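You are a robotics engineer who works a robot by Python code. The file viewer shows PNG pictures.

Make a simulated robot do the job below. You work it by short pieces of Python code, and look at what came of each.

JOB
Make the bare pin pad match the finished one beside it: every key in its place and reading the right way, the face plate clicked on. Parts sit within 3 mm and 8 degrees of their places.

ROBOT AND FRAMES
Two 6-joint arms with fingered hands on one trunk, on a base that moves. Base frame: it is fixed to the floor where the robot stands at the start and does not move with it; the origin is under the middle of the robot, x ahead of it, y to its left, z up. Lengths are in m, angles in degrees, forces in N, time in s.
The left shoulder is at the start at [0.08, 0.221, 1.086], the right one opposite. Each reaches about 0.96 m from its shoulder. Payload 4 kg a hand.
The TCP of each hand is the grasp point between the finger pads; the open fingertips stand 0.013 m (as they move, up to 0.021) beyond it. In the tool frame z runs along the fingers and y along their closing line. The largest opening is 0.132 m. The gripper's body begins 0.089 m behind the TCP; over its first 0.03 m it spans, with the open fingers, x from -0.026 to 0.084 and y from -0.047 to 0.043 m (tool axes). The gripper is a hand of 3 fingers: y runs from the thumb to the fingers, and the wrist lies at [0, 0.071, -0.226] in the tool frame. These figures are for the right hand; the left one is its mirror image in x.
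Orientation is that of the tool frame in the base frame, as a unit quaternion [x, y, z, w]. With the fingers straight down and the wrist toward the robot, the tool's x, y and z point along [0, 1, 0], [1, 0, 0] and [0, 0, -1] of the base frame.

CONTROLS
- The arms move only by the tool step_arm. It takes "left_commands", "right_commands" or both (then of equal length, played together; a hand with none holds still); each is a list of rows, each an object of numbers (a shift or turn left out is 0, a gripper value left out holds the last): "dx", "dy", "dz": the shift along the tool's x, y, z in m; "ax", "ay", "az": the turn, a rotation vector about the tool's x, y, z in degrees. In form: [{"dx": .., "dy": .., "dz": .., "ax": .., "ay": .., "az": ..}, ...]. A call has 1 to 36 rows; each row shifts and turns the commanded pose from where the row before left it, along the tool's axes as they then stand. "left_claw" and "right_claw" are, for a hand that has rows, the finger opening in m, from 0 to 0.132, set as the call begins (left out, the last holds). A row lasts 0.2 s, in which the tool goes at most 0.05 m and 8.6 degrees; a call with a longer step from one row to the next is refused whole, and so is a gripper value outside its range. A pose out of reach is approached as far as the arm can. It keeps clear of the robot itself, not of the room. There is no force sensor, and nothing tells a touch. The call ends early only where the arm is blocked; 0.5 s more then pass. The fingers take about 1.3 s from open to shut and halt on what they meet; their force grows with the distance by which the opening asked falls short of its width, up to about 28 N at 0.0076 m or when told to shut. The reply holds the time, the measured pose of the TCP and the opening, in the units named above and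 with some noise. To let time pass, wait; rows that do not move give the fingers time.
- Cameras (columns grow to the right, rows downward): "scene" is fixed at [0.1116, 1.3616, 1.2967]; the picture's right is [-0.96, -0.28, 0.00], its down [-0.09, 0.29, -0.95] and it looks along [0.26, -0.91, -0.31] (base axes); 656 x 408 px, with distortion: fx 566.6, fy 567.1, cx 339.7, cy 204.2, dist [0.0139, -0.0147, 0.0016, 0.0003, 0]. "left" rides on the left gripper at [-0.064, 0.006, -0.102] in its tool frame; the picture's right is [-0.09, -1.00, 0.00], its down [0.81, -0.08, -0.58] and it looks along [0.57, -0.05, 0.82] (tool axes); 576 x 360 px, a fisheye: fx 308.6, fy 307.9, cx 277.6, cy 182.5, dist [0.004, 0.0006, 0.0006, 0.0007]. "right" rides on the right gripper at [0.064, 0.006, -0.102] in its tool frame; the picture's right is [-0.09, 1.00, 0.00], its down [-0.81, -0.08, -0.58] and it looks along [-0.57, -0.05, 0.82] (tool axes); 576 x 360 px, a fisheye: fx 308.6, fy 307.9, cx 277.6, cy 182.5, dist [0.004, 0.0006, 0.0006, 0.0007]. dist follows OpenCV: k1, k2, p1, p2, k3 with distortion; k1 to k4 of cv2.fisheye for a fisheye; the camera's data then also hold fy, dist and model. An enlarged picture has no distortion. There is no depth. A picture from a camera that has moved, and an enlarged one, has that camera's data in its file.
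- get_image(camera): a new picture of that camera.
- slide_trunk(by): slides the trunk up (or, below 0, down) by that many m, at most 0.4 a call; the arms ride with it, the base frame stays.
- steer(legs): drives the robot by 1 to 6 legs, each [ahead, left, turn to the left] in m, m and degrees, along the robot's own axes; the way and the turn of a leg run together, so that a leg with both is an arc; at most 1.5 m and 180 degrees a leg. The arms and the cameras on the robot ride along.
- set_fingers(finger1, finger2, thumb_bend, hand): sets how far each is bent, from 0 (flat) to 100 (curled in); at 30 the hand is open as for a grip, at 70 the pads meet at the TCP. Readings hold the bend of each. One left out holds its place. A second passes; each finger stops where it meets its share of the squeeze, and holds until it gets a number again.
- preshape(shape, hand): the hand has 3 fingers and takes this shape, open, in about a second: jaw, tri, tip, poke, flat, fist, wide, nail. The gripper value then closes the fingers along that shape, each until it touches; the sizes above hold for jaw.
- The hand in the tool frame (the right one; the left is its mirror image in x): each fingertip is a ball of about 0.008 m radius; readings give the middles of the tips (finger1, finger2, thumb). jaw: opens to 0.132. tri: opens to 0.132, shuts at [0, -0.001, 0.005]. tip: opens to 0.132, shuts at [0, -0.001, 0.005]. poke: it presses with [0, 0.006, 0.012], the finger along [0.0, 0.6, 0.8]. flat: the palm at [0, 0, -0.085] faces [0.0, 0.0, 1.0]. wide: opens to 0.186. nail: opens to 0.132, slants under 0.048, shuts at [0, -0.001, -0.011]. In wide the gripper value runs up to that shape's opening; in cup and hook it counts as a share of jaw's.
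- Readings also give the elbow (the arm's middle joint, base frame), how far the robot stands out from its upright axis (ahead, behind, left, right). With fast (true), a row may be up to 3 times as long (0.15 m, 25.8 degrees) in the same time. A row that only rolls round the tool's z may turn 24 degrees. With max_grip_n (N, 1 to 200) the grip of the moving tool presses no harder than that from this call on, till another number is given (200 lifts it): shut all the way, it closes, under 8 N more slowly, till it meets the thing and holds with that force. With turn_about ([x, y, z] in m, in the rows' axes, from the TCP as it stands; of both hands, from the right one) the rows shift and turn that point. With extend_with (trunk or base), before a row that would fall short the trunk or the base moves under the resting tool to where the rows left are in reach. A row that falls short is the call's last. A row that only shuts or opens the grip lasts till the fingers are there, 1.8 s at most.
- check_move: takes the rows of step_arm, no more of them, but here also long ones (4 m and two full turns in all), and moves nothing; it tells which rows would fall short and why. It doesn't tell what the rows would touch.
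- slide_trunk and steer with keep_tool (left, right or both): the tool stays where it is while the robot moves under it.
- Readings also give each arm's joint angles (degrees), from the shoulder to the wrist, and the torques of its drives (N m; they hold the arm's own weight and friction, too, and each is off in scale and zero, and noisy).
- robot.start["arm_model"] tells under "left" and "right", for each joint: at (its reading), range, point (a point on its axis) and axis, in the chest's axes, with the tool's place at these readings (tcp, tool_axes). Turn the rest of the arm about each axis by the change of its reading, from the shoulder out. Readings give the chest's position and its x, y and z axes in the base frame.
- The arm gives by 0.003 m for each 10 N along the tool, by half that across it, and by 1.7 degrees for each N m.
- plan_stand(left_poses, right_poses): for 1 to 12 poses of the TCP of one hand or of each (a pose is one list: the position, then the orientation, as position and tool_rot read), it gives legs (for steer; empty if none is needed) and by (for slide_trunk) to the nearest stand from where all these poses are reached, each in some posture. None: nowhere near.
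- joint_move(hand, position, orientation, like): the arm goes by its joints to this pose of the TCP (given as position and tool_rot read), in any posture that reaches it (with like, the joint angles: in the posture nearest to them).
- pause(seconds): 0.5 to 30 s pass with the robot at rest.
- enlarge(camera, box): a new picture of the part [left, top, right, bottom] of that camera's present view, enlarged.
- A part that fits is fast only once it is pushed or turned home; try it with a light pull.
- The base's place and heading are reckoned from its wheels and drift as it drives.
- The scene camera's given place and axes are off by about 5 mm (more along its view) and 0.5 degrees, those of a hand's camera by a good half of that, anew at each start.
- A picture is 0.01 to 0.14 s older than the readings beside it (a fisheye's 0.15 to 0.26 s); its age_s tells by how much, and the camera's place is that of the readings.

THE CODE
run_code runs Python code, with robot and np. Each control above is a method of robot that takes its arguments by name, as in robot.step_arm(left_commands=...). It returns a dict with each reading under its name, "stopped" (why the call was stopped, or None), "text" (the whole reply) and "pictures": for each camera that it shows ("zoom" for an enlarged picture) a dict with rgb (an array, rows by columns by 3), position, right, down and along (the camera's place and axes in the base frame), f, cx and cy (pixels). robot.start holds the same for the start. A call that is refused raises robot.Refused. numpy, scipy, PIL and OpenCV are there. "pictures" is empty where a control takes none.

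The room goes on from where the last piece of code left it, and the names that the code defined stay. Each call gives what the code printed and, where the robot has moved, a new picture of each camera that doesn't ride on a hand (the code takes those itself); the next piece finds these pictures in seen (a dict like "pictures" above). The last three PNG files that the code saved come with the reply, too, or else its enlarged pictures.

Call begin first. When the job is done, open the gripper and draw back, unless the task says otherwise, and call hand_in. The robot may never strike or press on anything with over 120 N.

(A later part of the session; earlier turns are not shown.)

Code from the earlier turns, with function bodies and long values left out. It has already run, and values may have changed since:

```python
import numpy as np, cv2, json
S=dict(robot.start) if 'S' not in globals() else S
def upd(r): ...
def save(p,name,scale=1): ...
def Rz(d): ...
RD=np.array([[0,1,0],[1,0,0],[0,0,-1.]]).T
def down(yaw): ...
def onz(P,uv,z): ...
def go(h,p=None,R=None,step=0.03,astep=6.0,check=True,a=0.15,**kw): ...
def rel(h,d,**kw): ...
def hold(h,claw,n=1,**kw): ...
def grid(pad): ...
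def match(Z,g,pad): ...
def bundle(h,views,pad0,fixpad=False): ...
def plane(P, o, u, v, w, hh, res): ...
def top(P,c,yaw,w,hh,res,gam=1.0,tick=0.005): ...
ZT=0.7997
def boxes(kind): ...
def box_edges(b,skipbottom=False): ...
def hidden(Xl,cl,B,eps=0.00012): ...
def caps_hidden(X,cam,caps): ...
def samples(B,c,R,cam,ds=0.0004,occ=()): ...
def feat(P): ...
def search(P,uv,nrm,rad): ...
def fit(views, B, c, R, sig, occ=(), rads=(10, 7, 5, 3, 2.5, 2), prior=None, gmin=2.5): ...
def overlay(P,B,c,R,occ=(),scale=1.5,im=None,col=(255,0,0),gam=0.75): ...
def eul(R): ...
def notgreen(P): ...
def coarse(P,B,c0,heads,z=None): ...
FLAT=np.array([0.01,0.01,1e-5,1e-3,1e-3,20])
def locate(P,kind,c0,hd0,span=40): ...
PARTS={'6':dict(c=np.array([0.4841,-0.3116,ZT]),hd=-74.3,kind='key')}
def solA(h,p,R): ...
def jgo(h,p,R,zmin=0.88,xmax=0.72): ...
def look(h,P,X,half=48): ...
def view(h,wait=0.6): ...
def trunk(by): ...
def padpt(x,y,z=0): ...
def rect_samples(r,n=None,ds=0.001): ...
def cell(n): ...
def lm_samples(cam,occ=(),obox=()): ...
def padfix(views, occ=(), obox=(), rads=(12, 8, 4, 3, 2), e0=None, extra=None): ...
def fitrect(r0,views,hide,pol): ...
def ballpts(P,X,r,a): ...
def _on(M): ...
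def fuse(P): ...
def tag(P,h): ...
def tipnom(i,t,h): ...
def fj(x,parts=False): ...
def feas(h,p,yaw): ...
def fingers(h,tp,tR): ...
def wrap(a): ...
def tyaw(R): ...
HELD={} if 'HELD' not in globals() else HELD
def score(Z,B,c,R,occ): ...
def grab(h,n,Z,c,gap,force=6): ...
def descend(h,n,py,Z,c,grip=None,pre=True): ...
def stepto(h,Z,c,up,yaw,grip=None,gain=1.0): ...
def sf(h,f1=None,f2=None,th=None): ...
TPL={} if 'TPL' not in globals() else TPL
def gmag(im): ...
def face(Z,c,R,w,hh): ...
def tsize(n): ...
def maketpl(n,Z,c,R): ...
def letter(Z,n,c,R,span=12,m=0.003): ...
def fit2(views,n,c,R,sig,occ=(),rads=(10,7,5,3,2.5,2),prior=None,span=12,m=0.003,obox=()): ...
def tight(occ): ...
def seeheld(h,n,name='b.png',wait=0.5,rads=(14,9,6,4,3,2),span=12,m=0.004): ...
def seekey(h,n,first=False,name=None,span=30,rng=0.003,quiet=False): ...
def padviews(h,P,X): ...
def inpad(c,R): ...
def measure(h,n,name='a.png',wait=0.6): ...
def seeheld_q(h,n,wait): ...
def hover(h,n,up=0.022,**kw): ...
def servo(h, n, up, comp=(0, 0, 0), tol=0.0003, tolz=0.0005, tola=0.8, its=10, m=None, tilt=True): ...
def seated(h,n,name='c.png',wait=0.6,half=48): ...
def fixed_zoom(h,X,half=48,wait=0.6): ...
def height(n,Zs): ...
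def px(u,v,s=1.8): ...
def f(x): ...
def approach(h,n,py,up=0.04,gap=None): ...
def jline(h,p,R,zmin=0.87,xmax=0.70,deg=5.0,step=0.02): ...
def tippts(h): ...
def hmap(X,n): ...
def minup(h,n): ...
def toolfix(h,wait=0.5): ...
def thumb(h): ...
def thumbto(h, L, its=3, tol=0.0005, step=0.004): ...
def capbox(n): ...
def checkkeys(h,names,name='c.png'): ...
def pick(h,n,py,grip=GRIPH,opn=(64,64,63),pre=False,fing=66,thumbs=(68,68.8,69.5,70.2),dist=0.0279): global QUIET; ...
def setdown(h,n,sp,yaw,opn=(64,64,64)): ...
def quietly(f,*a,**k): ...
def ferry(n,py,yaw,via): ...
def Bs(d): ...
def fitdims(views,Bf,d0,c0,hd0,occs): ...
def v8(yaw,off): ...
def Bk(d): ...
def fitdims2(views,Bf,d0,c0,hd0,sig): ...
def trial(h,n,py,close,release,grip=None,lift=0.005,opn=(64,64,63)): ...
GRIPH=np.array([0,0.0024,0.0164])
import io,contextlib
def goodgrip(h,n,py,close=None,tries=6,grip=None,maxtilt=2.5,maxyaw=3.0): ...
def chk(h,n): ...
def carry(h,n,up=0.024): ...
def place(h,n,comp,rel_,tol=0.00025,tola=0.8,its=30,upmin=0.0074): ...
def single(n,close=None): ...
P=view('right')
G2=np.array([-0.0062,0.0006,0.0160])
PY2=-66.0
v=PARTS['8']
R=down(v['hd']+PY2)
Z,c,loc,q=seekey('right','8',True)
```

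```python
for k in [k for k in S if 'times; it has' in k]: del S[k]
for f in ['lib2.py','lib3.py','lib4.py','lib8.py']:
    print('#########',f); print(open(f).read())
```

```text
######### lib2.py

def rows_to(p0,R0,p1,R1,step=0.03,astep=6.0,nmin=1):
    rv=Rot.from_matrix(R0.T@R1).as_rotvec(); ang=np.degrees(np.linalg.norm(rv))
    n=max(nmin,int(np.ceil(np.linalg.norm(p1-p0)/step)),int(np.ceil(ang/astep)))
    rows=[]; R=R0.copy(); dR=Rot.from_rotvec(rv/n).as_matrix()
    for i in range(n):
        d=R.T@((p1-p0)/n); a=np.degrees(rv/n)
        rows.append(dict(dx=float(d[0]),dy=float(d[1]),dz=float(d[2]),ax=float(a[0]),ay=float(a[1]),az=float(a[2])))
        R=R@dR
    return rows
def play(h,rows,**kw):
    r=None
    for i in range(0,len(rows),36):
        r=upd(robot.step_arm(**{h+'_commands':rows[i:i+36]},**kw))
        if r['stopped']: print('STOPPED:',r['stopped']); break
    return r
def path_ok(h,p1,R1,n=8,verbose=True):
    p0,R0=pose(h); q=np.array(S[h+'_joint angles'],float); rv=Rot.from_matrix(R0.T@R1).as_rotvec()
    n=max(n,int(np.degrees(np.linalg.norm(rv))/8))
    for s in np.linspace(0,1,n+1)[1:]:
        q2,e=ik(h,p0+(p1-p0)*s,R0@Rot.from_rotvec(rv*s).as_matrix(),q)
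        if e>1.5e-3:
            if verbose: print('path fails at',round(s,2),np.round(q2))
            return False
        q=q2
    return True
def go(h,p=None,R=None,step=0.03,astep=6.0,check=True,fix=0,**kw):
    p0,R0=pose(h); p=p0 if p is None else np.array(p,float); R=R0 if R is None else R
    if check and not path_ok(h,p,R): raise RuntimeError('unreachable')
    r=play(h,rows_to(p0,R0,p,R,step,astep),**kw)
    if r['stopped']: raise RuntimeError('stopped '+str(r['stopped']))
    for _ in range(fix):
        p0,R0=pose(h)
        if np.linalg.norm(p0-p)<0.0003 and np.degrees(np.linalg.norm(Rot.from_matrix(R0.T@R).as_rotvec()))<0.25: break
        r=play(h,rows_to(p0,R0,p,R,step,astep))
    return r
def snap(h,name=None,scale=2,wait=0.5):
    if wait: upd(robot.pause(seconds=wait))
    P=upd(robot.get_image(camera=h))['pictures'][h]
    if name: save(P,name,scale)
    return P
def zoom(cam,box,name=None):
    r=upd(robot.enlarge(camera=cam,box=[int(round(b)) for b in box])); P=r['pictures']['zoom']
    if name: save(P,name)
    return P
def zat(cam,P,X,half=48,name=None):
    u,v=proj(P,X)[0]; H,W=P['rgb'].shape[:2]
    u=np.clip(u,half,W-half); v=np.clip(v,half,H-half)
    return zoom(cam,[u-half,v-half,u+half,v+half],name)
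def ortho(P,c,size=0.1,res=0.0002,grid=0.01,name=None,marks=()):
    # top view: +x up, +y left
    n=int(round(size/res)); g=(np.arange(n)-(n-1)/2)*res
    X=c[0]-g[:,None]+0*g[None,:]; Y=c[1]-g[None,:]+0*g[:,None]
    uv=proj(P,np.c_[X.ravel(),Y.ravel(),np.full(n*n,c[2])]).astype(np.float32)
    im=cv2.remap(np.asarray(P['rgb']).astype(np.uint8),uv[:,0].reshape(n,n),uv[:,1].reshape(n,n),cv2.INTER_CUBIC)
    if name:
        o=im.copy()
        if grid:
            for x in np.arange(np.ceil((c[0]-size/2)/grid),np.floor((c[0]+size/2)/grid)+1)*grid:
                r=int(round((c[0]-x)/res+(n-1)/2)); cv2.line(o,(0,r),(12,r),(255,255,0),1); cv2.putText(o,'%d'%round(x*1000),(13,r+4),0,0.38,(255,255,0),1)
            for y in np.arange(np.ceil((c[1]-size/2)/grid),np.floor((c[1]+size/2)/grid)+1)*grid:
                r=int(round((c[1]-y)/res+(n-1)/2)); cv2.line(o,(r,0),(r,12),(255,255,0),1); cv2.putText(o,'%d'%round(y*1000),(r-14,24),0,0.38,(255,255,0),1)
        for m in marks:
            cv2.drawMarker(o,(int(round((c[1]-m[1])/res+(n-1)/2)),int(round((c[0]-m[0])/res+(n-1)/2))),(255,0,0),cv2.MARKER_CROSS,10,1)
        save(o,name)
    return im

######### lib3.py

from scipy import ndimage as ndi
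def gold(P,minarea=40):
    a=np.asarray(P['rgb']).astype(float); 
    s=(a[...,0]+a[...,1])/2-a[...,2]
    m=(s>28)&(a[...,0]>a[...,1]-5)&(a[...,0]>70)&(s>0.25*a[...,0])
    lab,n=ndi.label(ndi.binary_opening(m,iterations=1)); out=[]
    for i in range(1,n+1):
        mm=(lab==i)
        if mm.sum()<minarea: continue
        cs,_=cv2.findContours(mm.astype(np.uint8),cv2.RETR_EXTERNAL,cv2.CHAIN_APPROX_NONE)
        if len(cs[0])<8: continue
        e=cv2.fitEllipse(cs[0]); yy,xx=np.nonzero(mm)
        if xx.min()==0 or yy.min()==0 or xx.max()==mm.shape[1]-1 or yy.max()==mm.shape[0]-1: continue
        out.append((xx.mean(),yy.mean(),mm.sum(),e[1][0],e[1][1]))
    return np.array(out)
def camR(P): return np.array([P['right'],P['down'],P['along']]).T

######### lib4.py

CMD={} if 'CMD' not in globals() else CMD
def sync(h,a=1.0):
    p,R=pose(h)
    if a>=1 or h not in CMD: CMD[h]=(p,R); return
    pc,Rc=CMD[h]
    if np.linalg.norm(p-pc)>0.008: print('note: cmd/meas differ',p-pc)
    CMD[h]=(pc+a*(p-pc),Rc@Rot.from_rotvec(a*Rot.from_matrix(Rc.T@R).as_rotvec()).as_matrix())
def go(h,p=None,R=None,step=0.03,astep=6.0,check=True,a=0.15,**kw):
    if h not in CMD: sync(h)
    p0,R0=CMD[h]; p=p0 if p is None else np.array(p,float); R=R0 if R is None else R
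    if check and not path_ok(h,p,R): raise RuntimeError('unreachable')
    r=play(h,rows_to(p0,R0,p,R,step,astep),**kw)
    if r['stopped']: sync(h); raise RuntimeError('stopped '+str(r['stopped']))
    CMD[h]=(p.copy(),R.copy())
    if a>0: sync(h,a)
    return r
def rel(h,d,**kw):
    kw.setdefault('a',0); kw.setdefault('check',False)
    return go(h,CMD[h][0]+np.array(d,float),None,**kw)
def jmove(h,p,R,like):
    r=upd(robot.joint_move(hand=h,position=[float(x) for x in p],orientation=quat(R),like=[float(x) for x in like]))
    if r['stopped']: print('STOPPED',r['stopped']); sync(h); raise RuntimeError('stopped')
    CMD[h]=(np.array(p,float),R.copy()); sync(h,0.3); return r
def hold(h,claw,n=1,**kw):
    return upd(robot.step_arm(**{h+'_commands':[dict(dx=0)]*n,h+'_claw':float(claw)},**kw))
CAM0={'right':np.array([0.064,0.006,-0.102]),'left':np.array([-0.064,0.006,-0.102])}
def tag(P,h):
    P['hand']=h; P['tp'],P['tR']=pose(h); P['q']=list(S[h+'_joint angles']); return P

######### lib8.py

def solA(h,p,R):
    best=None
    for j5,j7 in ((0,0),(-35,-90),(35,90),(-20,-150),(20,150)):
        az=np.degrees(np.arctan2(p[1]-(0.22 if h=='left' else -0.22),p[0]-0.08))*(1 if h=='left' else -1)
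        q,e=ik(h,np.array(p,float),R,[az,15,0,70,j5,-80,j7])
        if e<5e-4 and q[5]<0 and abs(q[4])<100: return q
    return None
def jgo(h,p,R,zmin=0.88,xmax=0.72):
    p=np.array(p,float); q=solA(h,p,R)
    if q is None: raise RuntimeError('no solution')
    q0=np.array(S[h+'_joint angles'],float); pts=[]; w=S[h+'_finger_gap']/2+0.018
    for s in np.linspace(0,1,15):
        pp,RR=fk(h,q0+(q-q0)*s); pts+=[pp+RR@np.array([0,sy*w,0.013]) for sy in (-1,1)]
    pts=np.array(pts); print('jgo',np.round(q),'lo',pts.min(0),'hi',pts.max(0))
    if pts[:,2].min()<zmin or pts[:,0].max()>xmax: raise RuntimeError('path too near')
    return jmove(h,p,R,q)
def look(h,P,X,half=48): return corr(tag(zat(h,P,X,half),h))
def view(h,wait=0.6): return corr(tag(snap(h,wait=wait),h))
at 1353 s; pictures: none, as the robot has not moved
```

```python
for nm in ['G2','PY2','GRIPH','KCLOSE','PLACED','PAD','ZT','FC','COMP']:
    print(nm,globals().get(nm))
print({k:v for k,v in PARTS.items()})
print(list(TPL.keys()))
print({k:v for k,v in S.items() if k not in ('arm_model',) and len(k)<40})
import types
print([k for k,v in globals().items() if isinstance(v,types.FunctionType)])
```

```text
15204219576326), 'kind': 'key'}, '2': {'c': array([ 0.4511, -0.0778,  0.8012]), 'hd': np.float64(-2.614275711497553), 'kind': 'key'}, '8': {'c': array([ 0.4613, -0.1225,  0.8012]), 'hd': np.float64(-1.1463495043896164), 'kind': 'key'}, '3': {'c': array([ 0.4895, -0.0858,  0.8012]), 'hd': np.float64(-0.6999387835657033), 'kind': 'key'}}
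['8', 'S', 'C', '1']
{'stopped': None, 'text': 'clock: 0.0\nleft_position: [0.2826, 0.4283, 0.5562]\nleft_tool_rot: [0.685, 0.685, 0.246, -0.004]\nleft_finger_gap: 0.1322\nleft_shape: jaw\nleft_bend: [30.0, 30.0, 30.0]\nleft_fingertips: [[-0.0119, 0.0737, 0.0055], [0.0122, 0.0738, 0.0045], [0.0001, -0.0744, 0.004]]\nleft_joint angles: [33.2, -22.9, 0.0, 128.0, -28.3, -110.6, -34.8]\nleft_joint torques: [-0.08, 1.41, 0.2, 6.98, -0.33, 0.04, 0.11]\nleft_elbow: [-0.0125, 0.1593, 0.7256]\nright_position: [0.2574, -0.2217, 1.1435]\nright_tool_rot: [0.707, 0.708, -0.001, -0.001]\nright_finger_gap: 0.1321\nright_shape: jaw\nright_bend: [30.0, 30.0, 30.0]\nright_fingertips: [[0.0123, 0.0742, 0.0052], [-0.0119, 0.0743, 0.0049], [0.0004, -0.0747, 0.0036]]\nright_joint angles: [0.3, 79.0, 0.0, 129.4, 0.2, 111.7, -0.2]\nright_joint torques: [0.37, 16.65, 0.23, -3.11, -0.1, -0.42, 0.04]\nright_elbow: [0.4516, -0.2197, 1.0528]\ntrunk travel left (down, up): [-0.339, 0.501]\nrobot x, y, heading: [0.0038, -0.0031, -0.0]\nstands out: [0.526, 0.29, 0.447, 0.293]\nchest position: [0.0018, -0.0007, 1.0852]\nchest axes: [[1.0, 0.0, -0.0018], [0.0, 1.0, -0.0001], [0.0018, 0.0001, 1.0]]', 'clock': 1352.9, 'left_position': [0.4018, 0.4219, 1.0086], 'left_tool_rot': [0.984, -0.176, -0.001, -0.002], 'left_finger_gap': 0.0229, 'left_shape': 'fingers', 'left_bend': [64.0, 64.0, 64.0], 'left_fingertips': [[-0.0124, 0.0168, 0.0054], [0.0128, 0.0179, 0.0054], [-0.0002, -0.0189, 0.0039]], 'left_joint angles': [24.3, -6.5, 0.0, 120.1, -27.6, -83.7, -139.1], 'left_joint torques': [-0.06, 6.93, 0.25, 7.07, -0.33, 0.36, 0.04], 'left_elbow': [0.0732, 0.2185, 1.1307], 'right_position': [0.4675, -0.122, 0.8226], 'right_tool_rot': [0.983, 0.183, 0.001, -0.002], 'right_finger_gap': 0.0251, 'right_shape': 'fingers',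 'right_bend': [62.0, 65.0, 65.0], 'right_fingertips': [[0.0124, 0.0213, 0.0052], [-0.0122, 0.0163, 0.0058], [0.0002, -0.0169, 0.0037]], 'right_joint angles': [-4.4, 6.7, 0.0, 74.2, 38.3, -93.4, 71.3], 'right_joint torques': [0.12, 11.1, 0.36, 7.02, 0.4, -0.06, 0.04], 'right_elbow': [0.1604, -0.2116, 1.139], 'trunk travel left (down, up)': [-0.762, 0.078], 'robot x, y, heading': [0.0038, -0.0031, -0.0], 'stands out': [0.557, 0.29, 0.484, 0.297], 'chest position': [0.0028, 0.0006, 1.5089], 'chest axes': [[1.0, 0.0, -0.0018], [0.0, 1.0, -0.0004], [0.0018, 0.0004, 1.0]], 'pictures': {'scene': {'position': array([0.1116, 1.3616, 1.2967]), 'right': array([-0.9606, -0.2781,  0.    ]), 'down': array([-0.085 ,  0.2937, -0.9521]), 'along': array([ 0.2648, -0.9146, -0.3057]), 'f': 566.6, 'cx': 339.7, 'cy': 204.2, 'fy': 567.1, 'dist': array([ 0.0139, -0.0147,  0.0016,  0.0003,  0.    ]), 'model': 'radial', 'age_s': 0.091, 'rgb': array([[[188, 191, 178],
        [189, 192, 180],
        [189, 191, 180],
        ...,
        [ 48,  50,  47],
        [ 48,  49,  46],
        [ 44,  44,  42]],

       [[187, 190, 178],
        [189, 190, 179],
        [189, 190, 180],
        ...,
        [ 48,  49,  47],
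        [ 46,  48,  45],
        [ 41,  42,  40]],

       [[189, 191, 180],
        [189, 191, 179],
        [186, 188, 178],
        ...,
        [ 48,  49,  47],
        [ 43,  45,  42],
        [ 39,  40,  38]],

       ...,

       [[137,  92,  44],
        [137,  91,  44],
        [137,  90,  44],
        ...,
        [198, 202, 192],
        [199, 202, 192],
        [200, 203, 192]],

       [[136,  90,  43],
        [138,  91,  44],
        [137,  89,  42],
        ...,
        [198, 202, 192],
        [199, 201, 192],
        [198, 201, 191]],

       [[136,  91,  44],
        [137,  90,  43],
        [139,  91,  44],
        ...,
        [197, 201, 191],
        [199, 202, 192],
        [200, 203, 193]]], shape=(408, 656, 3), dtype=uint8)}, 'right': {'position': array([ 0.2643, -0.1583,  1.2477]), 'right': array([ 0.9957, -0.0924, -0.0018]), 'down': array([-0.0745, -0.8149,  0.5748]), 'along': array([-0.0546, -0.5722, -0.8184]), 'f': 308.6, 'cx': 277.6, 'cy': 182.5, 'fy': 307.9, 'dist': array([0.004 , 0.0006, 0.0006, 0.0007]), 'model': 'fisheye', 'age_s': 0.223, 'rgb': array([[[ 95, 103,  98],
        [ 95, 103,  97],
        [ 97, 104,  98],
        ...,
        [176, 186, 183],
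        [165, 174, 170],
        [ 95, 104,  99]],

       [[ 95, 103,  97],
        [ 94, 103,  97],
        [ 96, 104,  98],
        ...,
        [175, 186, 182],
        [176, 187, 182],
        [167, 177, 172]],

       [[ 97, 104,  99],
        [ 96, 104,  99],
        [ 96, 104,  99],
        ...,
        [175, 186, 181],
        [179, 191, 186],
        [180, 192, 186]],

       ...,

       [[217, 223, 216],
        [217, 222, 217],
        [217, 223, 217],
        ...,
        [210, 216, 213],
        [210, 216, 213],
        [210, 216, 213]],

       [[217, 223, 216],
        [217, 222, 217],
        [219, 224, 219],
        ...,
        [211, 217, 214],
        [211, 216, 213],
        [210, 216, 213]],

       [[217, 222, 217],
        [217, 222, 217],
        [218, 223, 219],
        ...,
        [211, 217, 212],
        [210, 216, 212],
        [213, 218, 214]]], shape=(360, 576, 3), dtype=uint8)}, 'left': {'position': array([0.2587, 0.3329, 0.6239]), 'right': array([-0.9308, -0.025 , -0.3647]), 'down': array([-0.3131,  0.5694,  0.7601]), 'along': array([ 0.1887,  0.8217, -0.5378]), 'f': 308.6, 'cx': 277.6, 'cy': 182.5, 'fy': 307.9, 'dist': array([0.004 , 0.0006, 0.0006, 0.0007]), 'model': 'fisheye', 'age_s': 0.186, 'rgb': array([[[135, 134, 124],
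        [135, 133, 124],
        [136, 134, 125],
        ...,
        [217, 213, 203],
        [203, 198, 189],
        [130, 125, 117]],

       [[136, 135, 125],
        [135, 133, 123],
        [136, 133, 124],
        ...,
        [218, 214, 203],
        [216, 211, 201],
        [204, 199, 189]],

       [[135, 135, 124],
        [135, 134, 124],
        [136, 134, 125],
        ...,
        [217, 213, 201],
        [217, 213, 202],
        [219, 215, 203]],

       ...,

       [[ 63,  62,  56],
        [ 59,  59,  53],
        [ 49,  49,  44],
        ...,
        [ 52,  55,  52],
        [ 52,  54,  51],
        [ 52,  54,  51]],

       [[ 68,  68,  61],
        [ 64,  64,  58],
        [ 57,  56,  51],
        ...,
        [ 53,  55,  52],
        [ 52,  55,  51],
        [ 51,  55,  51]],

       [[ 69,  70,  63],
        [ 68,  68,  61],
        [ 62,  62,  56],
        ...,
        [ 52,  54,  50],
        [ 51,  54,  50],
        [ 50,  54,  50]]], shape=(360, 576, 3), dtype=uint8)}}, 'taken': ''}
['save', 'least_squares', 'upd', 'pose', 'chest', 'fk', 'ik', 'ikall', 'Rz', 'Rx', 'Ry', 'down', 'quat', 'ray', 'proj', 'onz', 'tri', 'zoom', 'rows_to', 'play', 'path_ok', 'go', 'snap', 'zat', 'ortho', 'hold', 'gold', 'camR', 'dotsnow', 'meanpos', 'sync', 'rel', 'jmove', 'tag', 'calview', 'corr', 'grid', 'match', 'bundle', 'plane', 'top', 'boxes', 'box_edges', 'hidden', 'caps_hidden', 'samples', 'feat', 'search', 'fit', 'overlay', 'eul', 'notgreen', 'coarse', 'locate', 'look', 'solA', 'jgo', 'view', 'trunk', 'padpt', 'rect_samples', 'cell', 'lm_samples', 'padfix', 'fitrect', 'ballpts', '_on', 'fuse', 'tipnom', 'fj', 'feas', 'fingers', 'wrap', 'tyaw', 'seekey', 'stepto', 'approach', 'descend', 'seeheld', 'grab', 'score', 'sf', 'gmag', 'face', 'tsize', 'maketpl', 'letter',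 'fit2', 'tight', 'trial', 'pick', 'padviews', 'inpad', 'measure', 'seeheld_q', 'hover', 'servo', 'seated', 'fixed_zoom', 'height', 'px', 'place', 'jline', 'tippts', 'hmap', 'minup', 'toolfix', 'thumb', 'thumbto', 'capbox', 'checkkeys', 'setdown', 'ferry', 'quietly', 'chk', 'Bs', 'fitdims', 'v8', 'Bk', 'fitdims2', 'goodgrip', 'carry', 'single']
at 1353 s; pictures: none, as the robot has not moved
```

```python
h='right'
rel(h,[0,0,0.04],step=0.01)
ims=[]
for shp in ['tip','tri','nail']:
    upd(robot.preshape(shape=shp,hand=h))
    for g in (0.04,0.02,0.011):
        hold(h,g,n=3); upd(robot.pause(seconds=0.5))
        print(shp,g,S[h+'_bend'],(np.array(S[h+'_fingertips'])*1e3).round(1).tolist(),S[h+'_finger_gap'])
    P=view(h,0.5); ims.append(P['rgb'])
save(np.vstack(ims),'a.png',1.3)
upd(robot.preshape(shape='jaw',hand=h)); hold(h,0.03,n=3)
```

```text
tip 0.04 [58.0, 58.0, 58.0] [[12.1, 27.9, 4.3], [-11.8, 29.0, 3.8], [0.2, -29.3, 4.2]] 0.0401
tip 0.02 [64.0, 64.0, 64.0] [[12.4, 18.0, 5.1], [-12.5, 18.1, 5.2], [0.6, -18.0, 4.5]] 0.0205
tip 0.011 [67.0, 67.0, 66.0] [[12.2, 14.6, 5.3], [-11.3, 12.8, 5.2], [0.4, -16.0, 4.1]] 0.0129
tri 0.04 [58.0, 58.0, 58.0] [[11.6, 28.7, 5.6], [-12.1, 27.3, 5.2], [0.2, -28.2, 3.6]] 0.0397
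tri 0.02 [64.0, 64.0, 64.0] [[11.9, 17.7, 4.9], [-12.0, 17.6, 4.5], [-0.9, -18.8, 3.6]] 0.0208
tri 0.011 [66.0, 67.0, 67.0] [[12.4, 14.7, 6.5], [-12.2, 12.6, 5.3], [0.9, -14.5, 4.3]] 0.011
nail 0.04 [62.0, 62.0, 48.0] [[12.7, 28.8, -11.0], [-12.5, 28.0, -10.0], [-0.9, -28.9, -11.8]] 0.0399
nail 0.02 [70.0, 70.0, 48.0] [[12.1, 17.0, -11.3], [-12.2, 17.7, -11.2], [-0.2, -18.8, -12.2]] 0.0202
nail 0.011 [72.0, 72.0, 54.0] [[12.0, 13.6, -10.7], [-12.5, 12.9, -10.3], [0.3, -14.4, -10.7]] 0.0105
at 1384 s; pictures: scene, a.png
```

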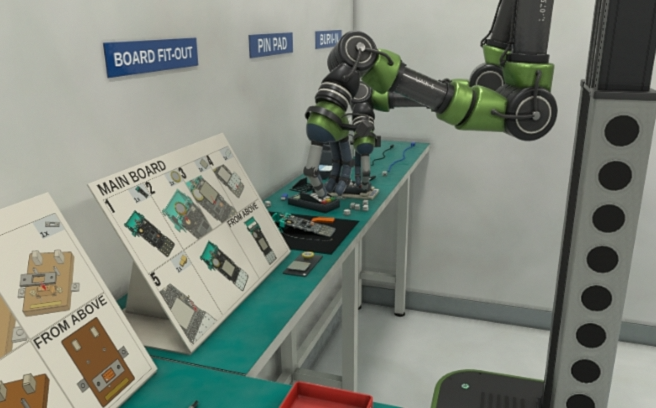

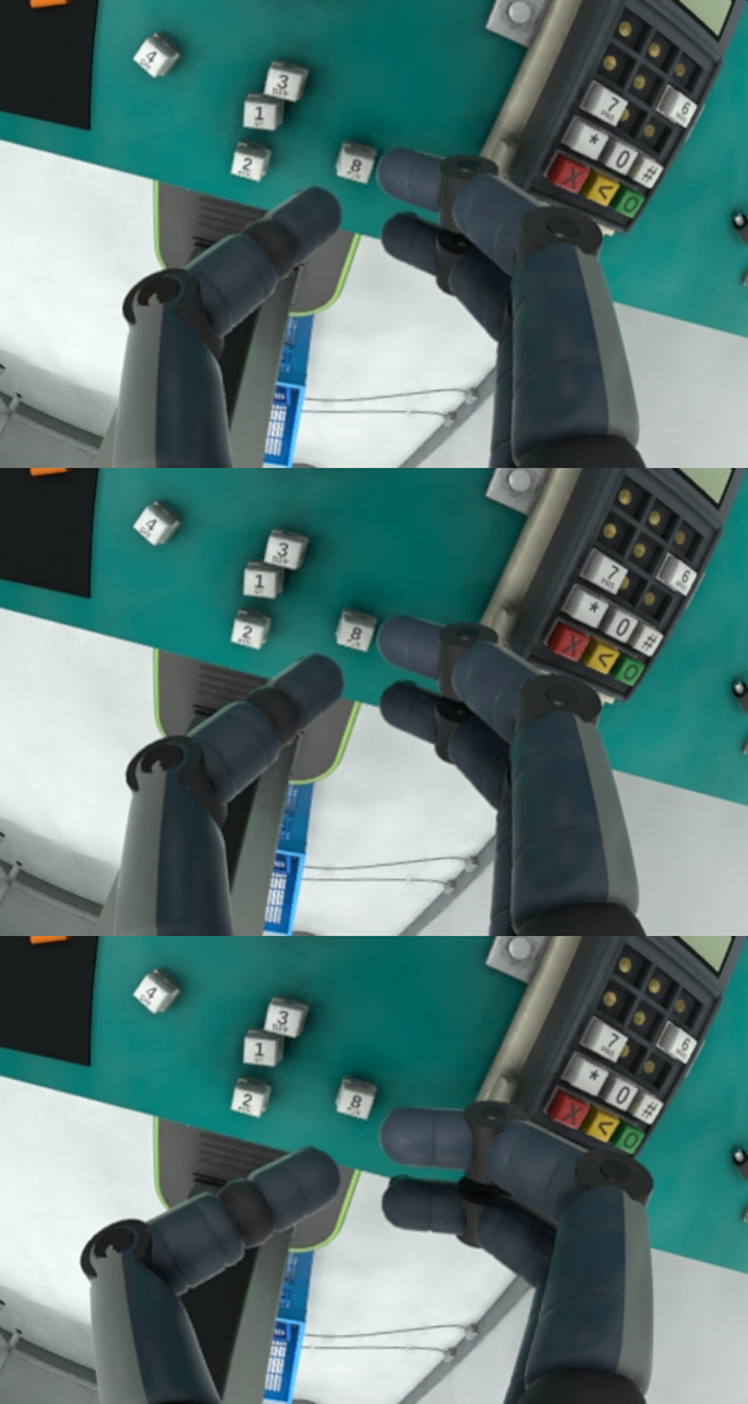

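```python
src='''
OPN2=(62,64,64); CL2=[(None,66,66),(None,67.5,68)]; REL2=(None,65,65.5)
def tipd(h,k=3):
    v=[]
    for i in range(k):
        if i: upd(robot.pause(seconds=0.5))
        T_=np.array(S[h+'_fingertips']); v.append([T_[1,1],T_[2,1]])
    return np.mean(v,0)*1e3
def pinch(h,n,close=CL2,opn=OPN2,grip=G2,py=PY2,lift=0.004,tpl=True):
    with contextlib.redirect_stdout(io.StringIO()):
        sf(h,*opn); Z,c,loc,q=seekey(h,n,True); assert q['inl']>0.5
        Z,c=descend(h,n,py,Z,c,grip,pre=False)
        if tpl or n not in TPL: maketpl(n,Z,c,Rz(PARTS[n]['hd']))
        HELD[h]=(Z['tR'].T@(c-Z['tp']),Z['tR'].T@Rz(PARTS[n]['hd'])); l0=HELD[h][0]; R0=HELD[h][1]
        for b in close: sf(h,*b)
        rel(h,[0,0,lift],step=0.002); tips=tipd(h)
        P,Zh,c1,R1,q1=seeheld(h,n,'b.png'); l1=HELD[h][0]; a=eul(R0.T@HELD[h][1])
    print('  pinch',n,'before',np.round(l0*1e3,1),'tips',tips.round(1),'D %.1f'%(tips[0]-tips[1]),'held',np.round(l1*1e3,1),'ypr',np.round(a,1),q1['inl'],q1['ncc'],'up %.1f'%((c1[2]-ZT)*1e3))
    return dict(l0=l0,l1=l1,a=a,tips=tips,q=q1,c=c1,R=R1)
def letgo(h,n,release=REL2):
    with contextlib.redirect_stdout(io.StringIO()):
        L=[]
        for i in range(2):
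            P,Zh,c1,R1,q1=seeheld(h,n,None,rads=(8,6,4,3,2),span=4,m=0.002); L.append(HELD[h])
        l1=(L[0][0]+L[1][0])/2; Rl=L[1][1]; y1=np.mean([eul(RD@x[1])[0] for x in L])
        PARTS[n].update(c=np.r_[c1[:2],ZT],hd=eul(R1)[0]); sf(h,*release); M=[]
        for i in range(2):
            Z,c,loc,q=seekey(h,n,True,'c.png',span=14); M.append(np.r_[loc,eul(RD@Z['tR'].T@Rz(PARTS[n]['hd']))[0]])
        M=np.mean(M,0); d=Rz(-M[3])@RD@(M[:3]-l1)
    print('    let go: drop %.1f'%(-d[2]*1e3),'moved (key x,y)',np.round(d[:2]*1e3,2),'turn %.1f'%wrap(M[3]-y1),'pitch,roll',np.round(eul(R1)[1:],1),q['inl'])
    return np.r_[d*1e3,wrap(M[3]-y1),eul(R1)[1:]]
'''
open('lib16.py','w').write(src); exec(src)
h='right'; n='8'
sf(h,*OPN2)
v=PARTS[n]; R=down(v['hd']+PY2); go(h,v['c']-R@G2+[0,0,0.018],R,step=0.01)
Z,c,loc,q=seekey(h,n,True); stepto(h,Z,c,0.004,v['hd']+PY2,G2)
TR2=[]
for i in range(4):
    g=pinch(h,n,lift=0.0022); k=letgo(h,n); TR2.append((g,k))
```

```text
sf 62 64 64 -> [62.0, 64.0, 64.0] [21.5, 17.9, -19.3] 0.0265 
  8 at [ 0.4623 -0.123   0.8011] hd -1.1 in tool [-5.08  0.62 35.43] rel yaw -66.3 inl 0.96 228
  pinch 8 before [-5.8  0.9 16. ] tips [ 13.5 -12.4] D 26.0 held [-5.1  2.1 15.6] ypr [-2.3 -0.5  6.2] 0.76 0.97 up 1.9
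    let go: drop 1.6 moved (key x,y) [-1.37  3.23] turn 1.8 pitch,roll [0.4 1.1] 0.96
  pinch 8 before [-6.5  1.  16.2] tips [ 12.1 -13.7] D 25.8 held [-6.3 -1.1 15.8] ypr [-1.5 -0.1  0.7] 0.93 0.98 up 1.8
    let go: drop 2.1 moved (key x,y) [0.09 0.  ] turn 3.0 pitch,roll [-0.   0.8] 0.94
  pinch 8 before [-6.4  0.9 16.2] tips [ 13.3 -12.3] D 25.7 held [-6.2  2.1 16.2] ypr [-1.2 -0.6 -0.1] 0.93 0.98 up 2.7
    let go: drop 2.1 moved (key x,y) [ 0.16 -1.18] turn 3.1 pitch,roll [-0.5  3.9] 0.95
  pinch 8 before [-5.9  0.8 15.7] tips [ 13.2 -12.2] D 25.4 held [-5.6  1.6 16.1] ypr [-2.1  0.2  1.8] 0.95 0.98 up 2.4
    let go: drop 2.3 moved (key x,y) [-0.61  1.34] turn 3.8 pitch,roll [0.1 2. ] 0.96
at 1435 s; pictures: scene, a.png, b.png, c.png
```

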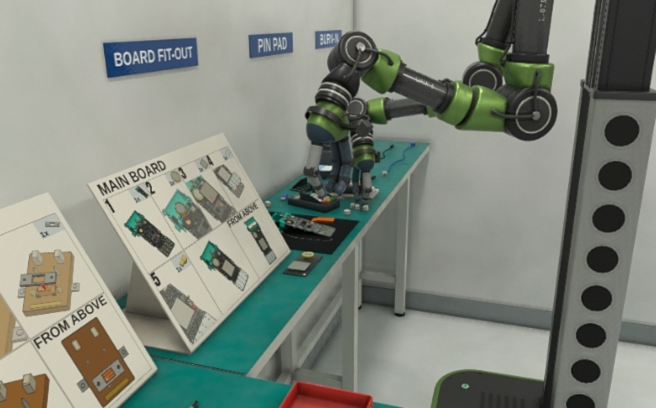

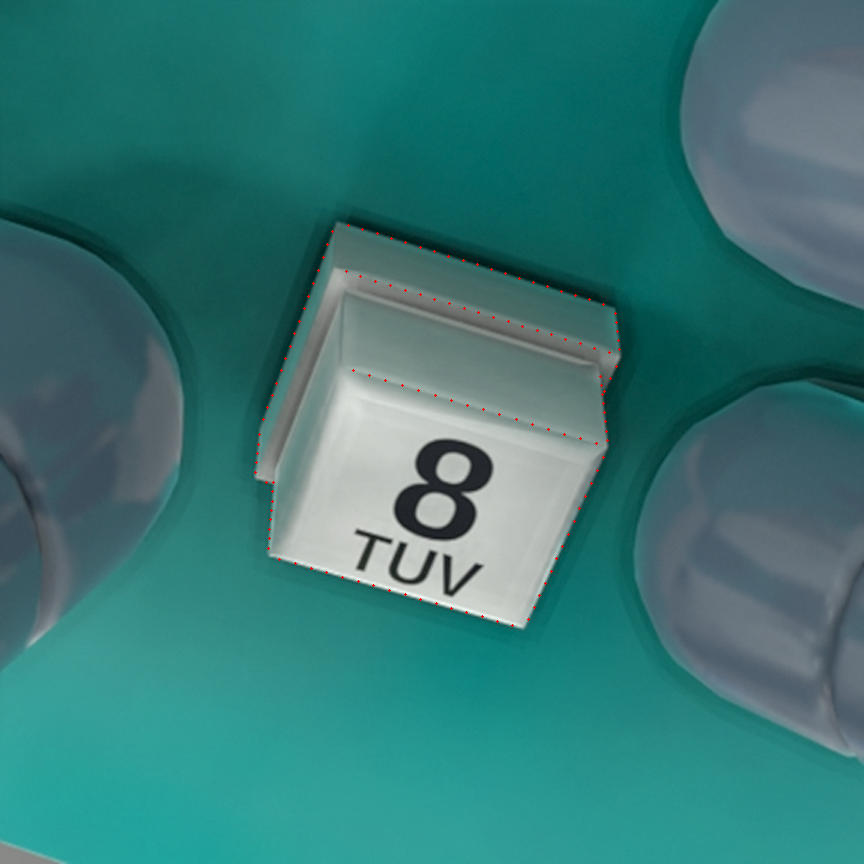

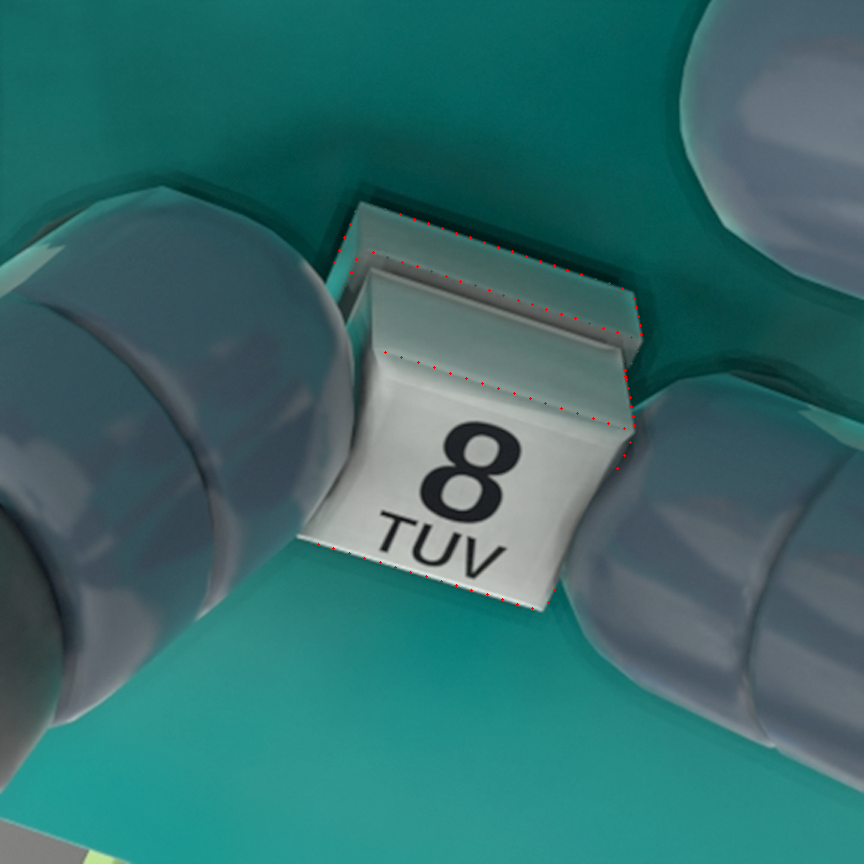

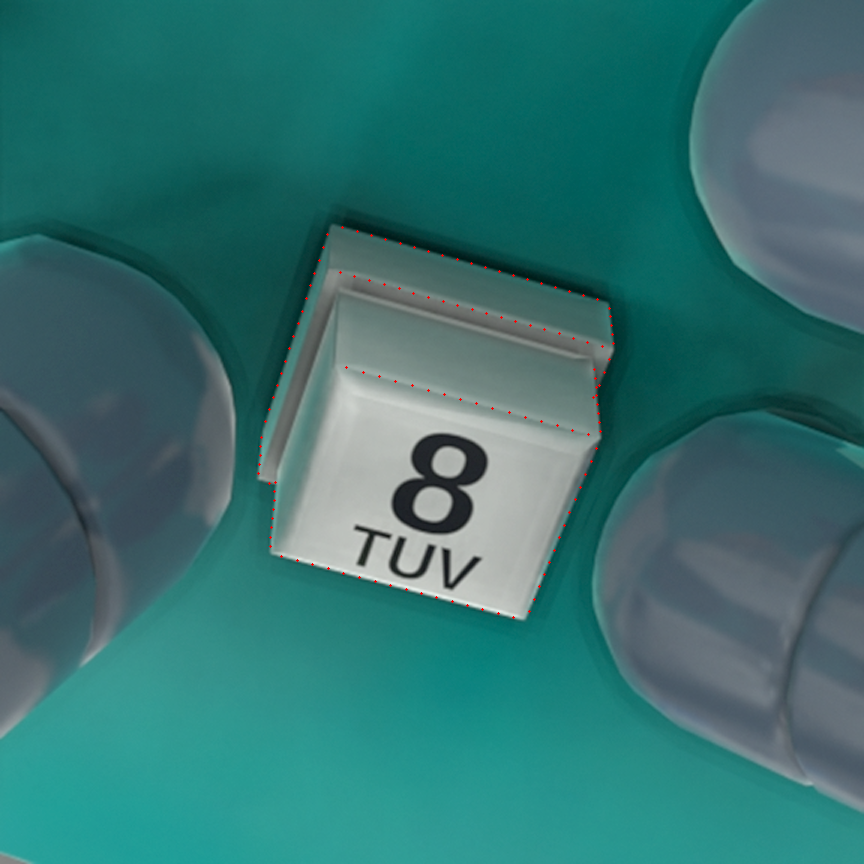

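```python
def recentre(h,n):
    v=PARTS[n]; return np.linalg.norm(v['c'][:2]-[0.4625,-0.123])
for relz in [(None,None,66.0),(None,65.0,None)]:
    print('release',relz)
    for i in range(4):
        g=pinch(h,n,lift=0.0022); k=letgo(h,n,relz); TR2.append((g,k,relz)); print('      tips after',tipd(h,1).round(1))
    print(PARTS[n])
```

```text
release (None, None, 66.0)
  pinch 8 before [-5.9  0.1 16.1] tips [ 15.3 -10.5] D 25.9 held [-5.7  2.  15. ] ypr [-2.1 -0.3  2.6] 0.94 0.98 up 2.8
    let go: drop 2.3 moved (key x,y) [-2.3   1.85] turn 4.2 pitch,roll [-0.2  2.6] 0.51
      tips after [ 12.8 -14.3]
  pinch 8 before [-6.2  0.3 15.6] tips [ 13.1 -11.8] D 24.9 held [-6.1  0.7 15.9] ypr [-3.4  0.1  1.3] 0.89 0.97 up 1.0
    let go: drop 1.3 moved (key x,y) [-0.65  1.57] turn 4.8 pitch,roll [0.1 1.4] 0.89
      tips after [ 12.6 -17.1]
  pinch 8 before [-5.9  0.2 15.7] tips [ 12.4 -13.3] D 25.7 held [-5.8 -0.1 15.4] ypr [-2.7  0.   2. ] 0.92 0.97 up 3.0
    let go: drop 2.4 moved (key x,y) [-0.29  0.69] turn 3.7 pitch,roll [0. 2.] 0.92
      tips after [ 12.4 -14.9]
  pinch 8 before [-6.1  0.7 15.9] tips [ 12.6 -12.5] D 25.1 held [-6.5  0.1 15.4] ypr [-2.8  0.8 -4.5] 0.89 0.97 up 2.7
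    let go: drop 2.9 moved (key x,y) [-0.01  0.76] turn 4.3 pitch,roll [ 0.8 -4.4] 0.94
      tips after [ 12.6 -15.8]
{'c': array([ 0.4604, -0.1144,  0.8012]), 'hd': np.float64(11.2693620325444), 'kind': 'key'}
release (None, 65.0, None)
  pinch 8 before [-6.3  0.7 15.7] tips [ 13.1 -11.8] D 24.9 held [-5.9  0.8 15.8] ypr [-3.7  0.   2.8] 0.93 0.96 up 1.6
    let go: drop 2.4 moved (key x,y) [ 0.3  -0.68] turn 5.1 pitch,roll [-0.2  2.8] 0.76
      tips after [ 15.4 -11.7]
  pinch 8 before [-6.3  0.5 15.7] tips [ 11.6 -13.1] D 24.7 held [-6.4  0.1 16.4] ypr [-2.9  0.1 -1. ] 0.93 0.97 up 0.1
    let go: drop 0.0 moved (key x,y) [ 0.7  -0.99] turn 3.4 pitch,roll [ 0.1 -1. ] 0.95
      tips after [ 17.1 -12.7]
  pinch 8 before [-6.6  0.8 16.2] tips [ 12.4 -13.1] D 25.5 held [-6.4 -0.  16.5] ypr [-2.3  0.2 -0.8] 0.95 0.96 up 1.3
    let go: drop 1.6 moved (key x,y) [ 0.98 -1.2 ] turn 4.3 pitch,roll [ 0.1 -0.8] 0.97
      tips after [ 16.5 -12.8]
  pinch 8 before [-6.4  0.4 16.1] tips [ 12.9 -12.4] D 25.3 held [-6.3  0.2 16.1] ypr [-2.4  0.1 -1.8] 0.93 0.97 up 1.4
    let go: drop 1.6 moved (key x,y) [ 0.69 -1.03] turn 3.1 pitch,roll [ 0.3 -2. ] 0.98
      tips after [ 15.6 -12.1]
{'c': array([ 0.4626, -0.1159,  0.8012]), 'hd': np.float64(15.11129547482752), 'kind': 'key'}
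at 1534 s; pictures: scene, a.png, b.png, c.png
```

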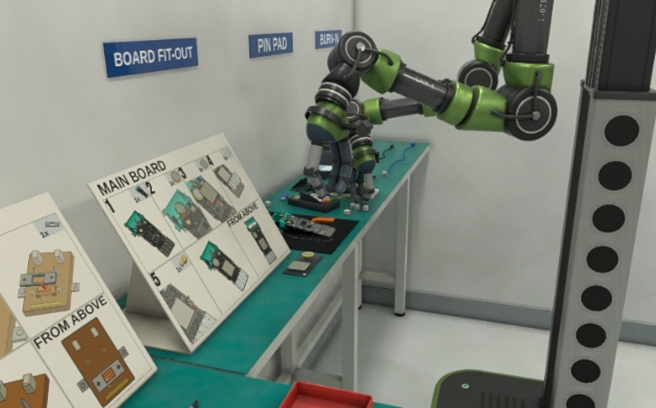

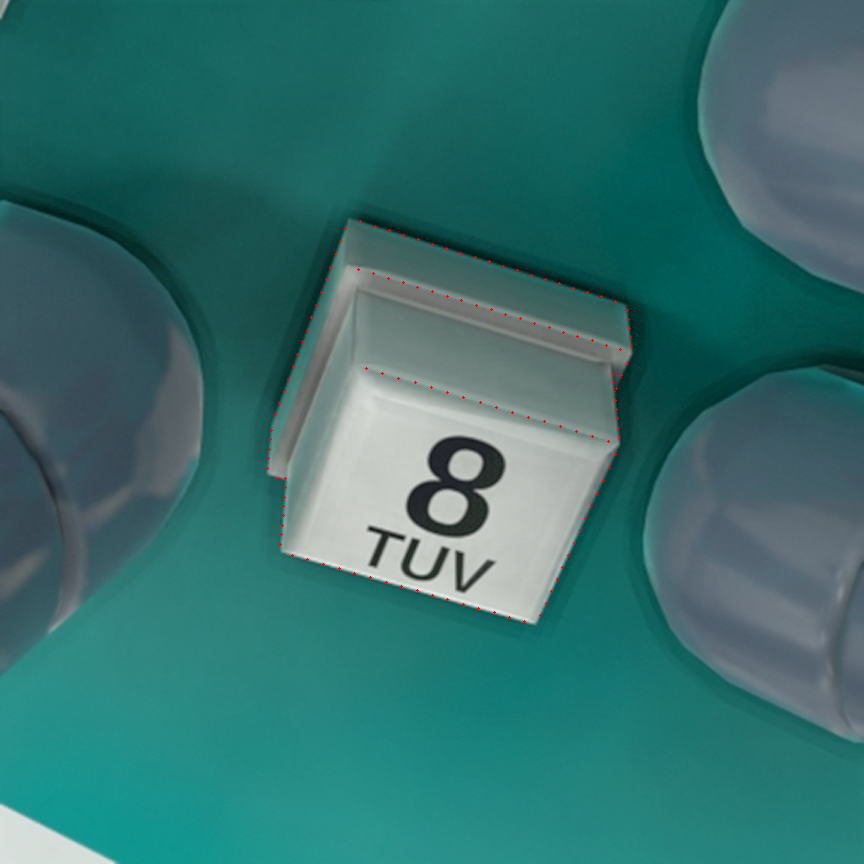

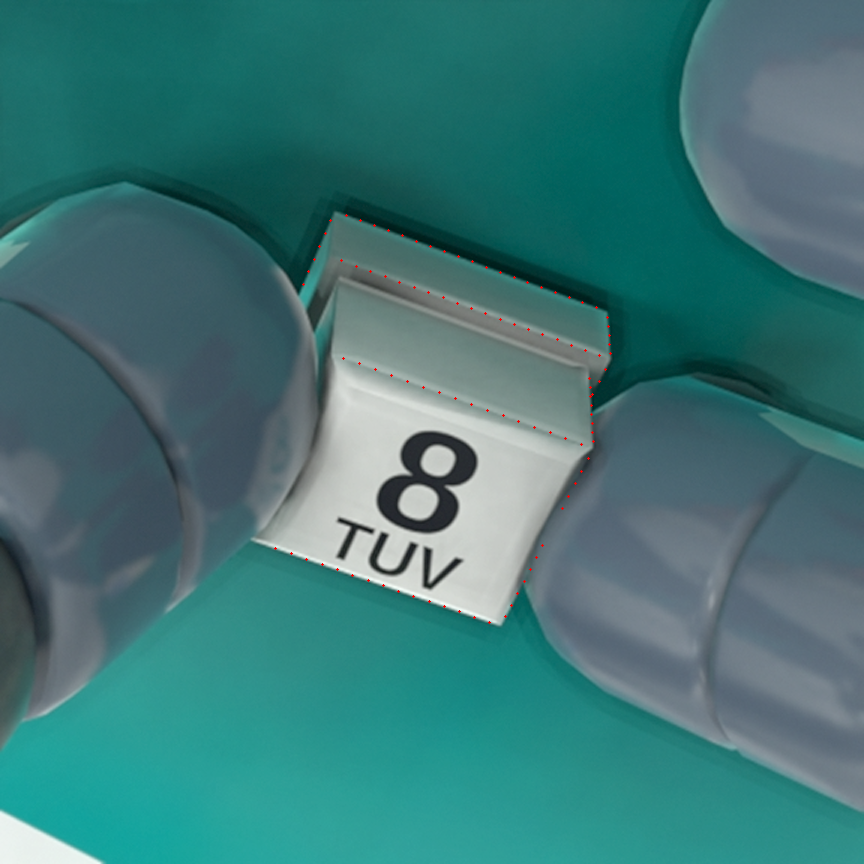

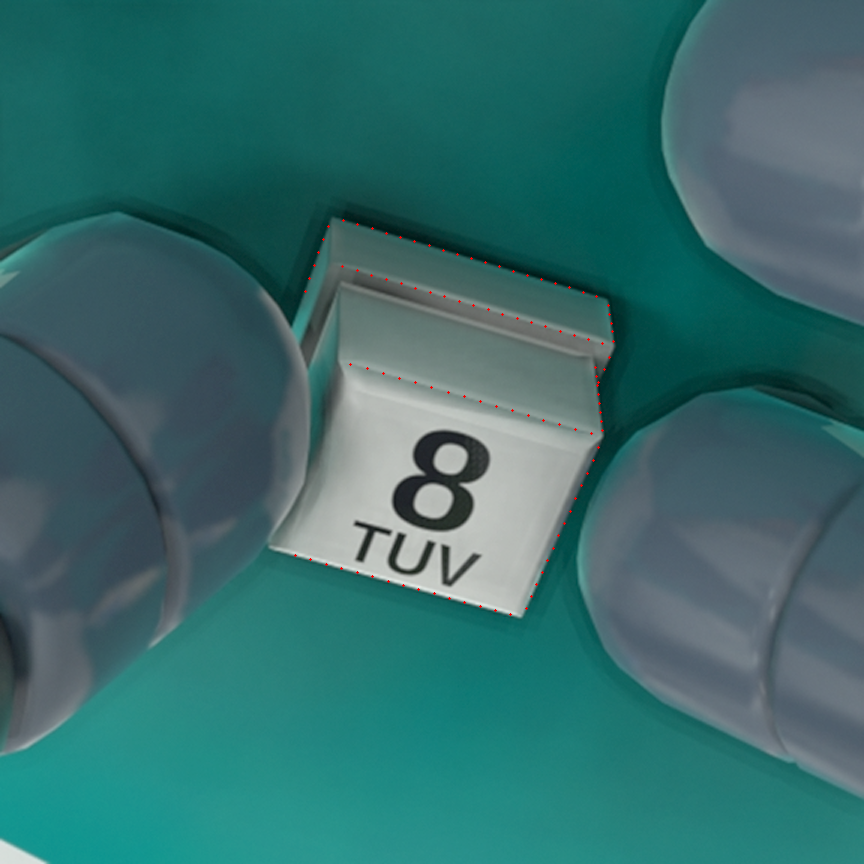

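```python
def inhand(h,n,k=1):
    L=[]
    for i in range(k):
        P,Zh,c1,R1,q1=quietly(seeheld,h,n,None,rads=(8,6,4,3,2),span=6,m=0.003); L.append(np.r_[HELD[h][0]*1e3,eul(RD@HELD[h][1]),(c1[2]-ZT)*1e3,q1['inl']])
    return np.mean(L,0),c1,R1
def easetest(h,n,steps,lift=0.003,close=CL2):
    g=pinch(h,n,lift=lift,close=close); a0,c1,R1=inhand(h,n); prev=a0
    for b in steps:
        quietly(sf,h,None,b,None); a,c1,R1=inhand(h,n); d=Rz(-a[3])@RD@(a[:3]-prev[:3])
        print('    f2 %.2f'%b,'step (key x,y,z)',d.round(2),'turn %.1f'%wrap(a[3]-prev[3]),'p,r',a[4:6].round(1),'up %.1f'%a[6],'inl %.2f'%a[7],'tips',tipd(h,1).round(1))
        prev=a
        if a[2]-a0[2]>1.2: break
    PARTS[n].update(c=np.r_[c1[:2],ZT],hd=eul(R1)[0])
for i in range(3): easetest(h,n,[67.2,66.9,66.6,66.3,66.0,65.7,65.4,65.1])
print(PARTS[n])
```

```text
pinch 8 before [-5.9  0.5 15.9] tips [ 12.2 -12.8] D 25.0 held [-5.8  0.3 15.6] ypr [-3.   0.4 -0.6] 0.96 0.97 up 2.4
  held 8 [-5.75  0.28 15.54] hd,pitch,roll [12.3  0.4 -0.6] inl 0.96 174 ncc 0.97 sd [0.1  0.08 0.22 0.28 0.25 0.28]

  held 8 [-6.07  0.89 15.7 ] hd,pitch,roll [13.5  1.  -4.4] inl 0.96 185 ncc 0.97 sd [0.1  0.08 0.22 0.25 0.25 0.26]
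    f2 67.20 step (key x,y,z) [-0.03 -0.69 -0.17] turn 1.3 p,r [ 1.3 -4.3] up 2.3 inl 0.96 tips [ 12.6 -13.1]

  held 8 [-5.41  1.49 18.13] hd,pitch,roll [16.7  0.4 -0.3] inl 0.94 194 ncc 0.96 sd [0.1  0.08 0.23 0.26 0.25 0.26]
    f2 66.90 step (key x,y,z) [ 0.83 -0.31 -2.43] turn 3.1 p,r [ 0.7 -0.1] up -0.1 inl 0.94 tips [ 15.1 -13.2]
  pinch 8 before [-6.3  0.4 16.3] tips [ 12.5 -13.2] D 25.7 held [-6.2  0.1 16.7] ypr [-2.9  0.1  0.4] 0.92 0.96 up 2.6
  held 8 [-6.15  0.19 16.59] hd,pitch,roll [13.7  0.1  0.3] inl 0.94 186 ncc 0.96 sd [0.1  0.09 0.22 0.28 0.26 0.28]

  held 8 [-5.63  0.6  18.77] hd,pitch,roll [17.3  0.3 -0.2] inl 0.96 173 ncc 0.95 sd [0.1  0.08 0.24 0.27 0.26 0.28]
    f2 67.20 step (key x,y,z) [ 0.64 -0.17 -2.18] turn 3.6 p,r [ 0.2 -0.4] up 0.7 inl 0.96 tips [ 11.9 -13.4]
  pinch 8 before [-6.   0.4 16.4] tips [ 13.3 -12.2] D 25.5 held [-5.9  1.3 16. ] ypr [-2.1 -0.1  0.4] 0.94 0.97 up 3.3
  held 8 [-5.88  1.26 15.93] hd,pitch,roll [15.7 -0.1  0.4] inl 0.94 183 ncc 0.96 sd [0.1  0.09 0.22 0.29 0.25 0.28]

  held 8 [-5.98 -0.4  15.85] hd,pitch,roll [16.8  0.2 -0.3] inl 0.95 183 ncc 0.97 sd [0.1  0.09 0.22 0.27 0.25 0.27]
    f2 67.20 step (key x,y,z) [-0.8   1.46  0.08] turn 1.1 p,r [ 0.4 -0.2] up 3.4 inl 0.95 tips [ 12.2 -14.6]

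  held 8 [-5.95  1.1  16.18] hd,pitch,roll [18.5 -0.1 -0.2] inl 0.97 182 ncc 0.98 sd [0.09 0.09 0.21 0.28 0.25 0.27]
    f2 66.90 step (key x,y,z) [ 0.63 -1.37 -0.33] turn 1.7 p,r [ 0.1 -0.1] up 3.0 inl 0.97 tips [ 13.9 -12.8]

  held 8 [-5.8   1.39 16.23] hd,pitch,roll [19.7 -0.4  0.7] inl 0.98 194 ncc 0.98 sd [0.09 0.08 0.21 0.27 0.25 0.26]
    f2 66.60 step (key x,y,z) [ 0.25 -0.2  -0.05] turn 1.2 p,r [-0.3  0.8] up 3.0 inl 0.98 tips [ 15.6 -12.8]

  held 8 [-5.8   1.39 16.23] hd,pitch,roll [19.7 -0.4  0.7] inl 0.98 194 ncc 0.98 sd [0.09 0.08 0.21 0.27 0.25 0.26]
    f2 66.30 step (key x,y,z) [ 0. -0.  0.] turn 0.0 p,r [-0.3  0.8] up 3.0 inl 0.98 tips [ 15.6 -12.8]

  held 8 [-5.8   1.39 16.23] hd,pitch,roll [19.7 -0.4  0.7] inl 0.98 194 ncc 0.98 sd [0.09 0.08 0.21 0.27 0.25 0.26]
    f2 66.00 step (key x,y,z) [0.   0.   0.01] turn -0.0 p,r [-0.3  0.8] up 3.0 inl 0.98 tips [ 15.6 -12.8]

  held 8 [-5.67  1.37 18.75] hd,pitch,roll [19.7  0.2 -0.2] inl 0.97 193 ncc 0.97 sd [0.09 0.08 0.22 0.26 0.25 0.26]
    f2 65.70 step (key x,y,z) [ 0.11  0.06 -2.52] turn 0.0 p,r [ 0.4 -0.1] up 0.5 inl 0.97 tips [ 15.3 -12.8]
{'c': array([ 0.4643, -0.1167,  0.8012]), 'hd': np.float64(19.735905999597367), 'kind': 'key'}
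at 1572 s; pictures: scene, a.png, b.png
```

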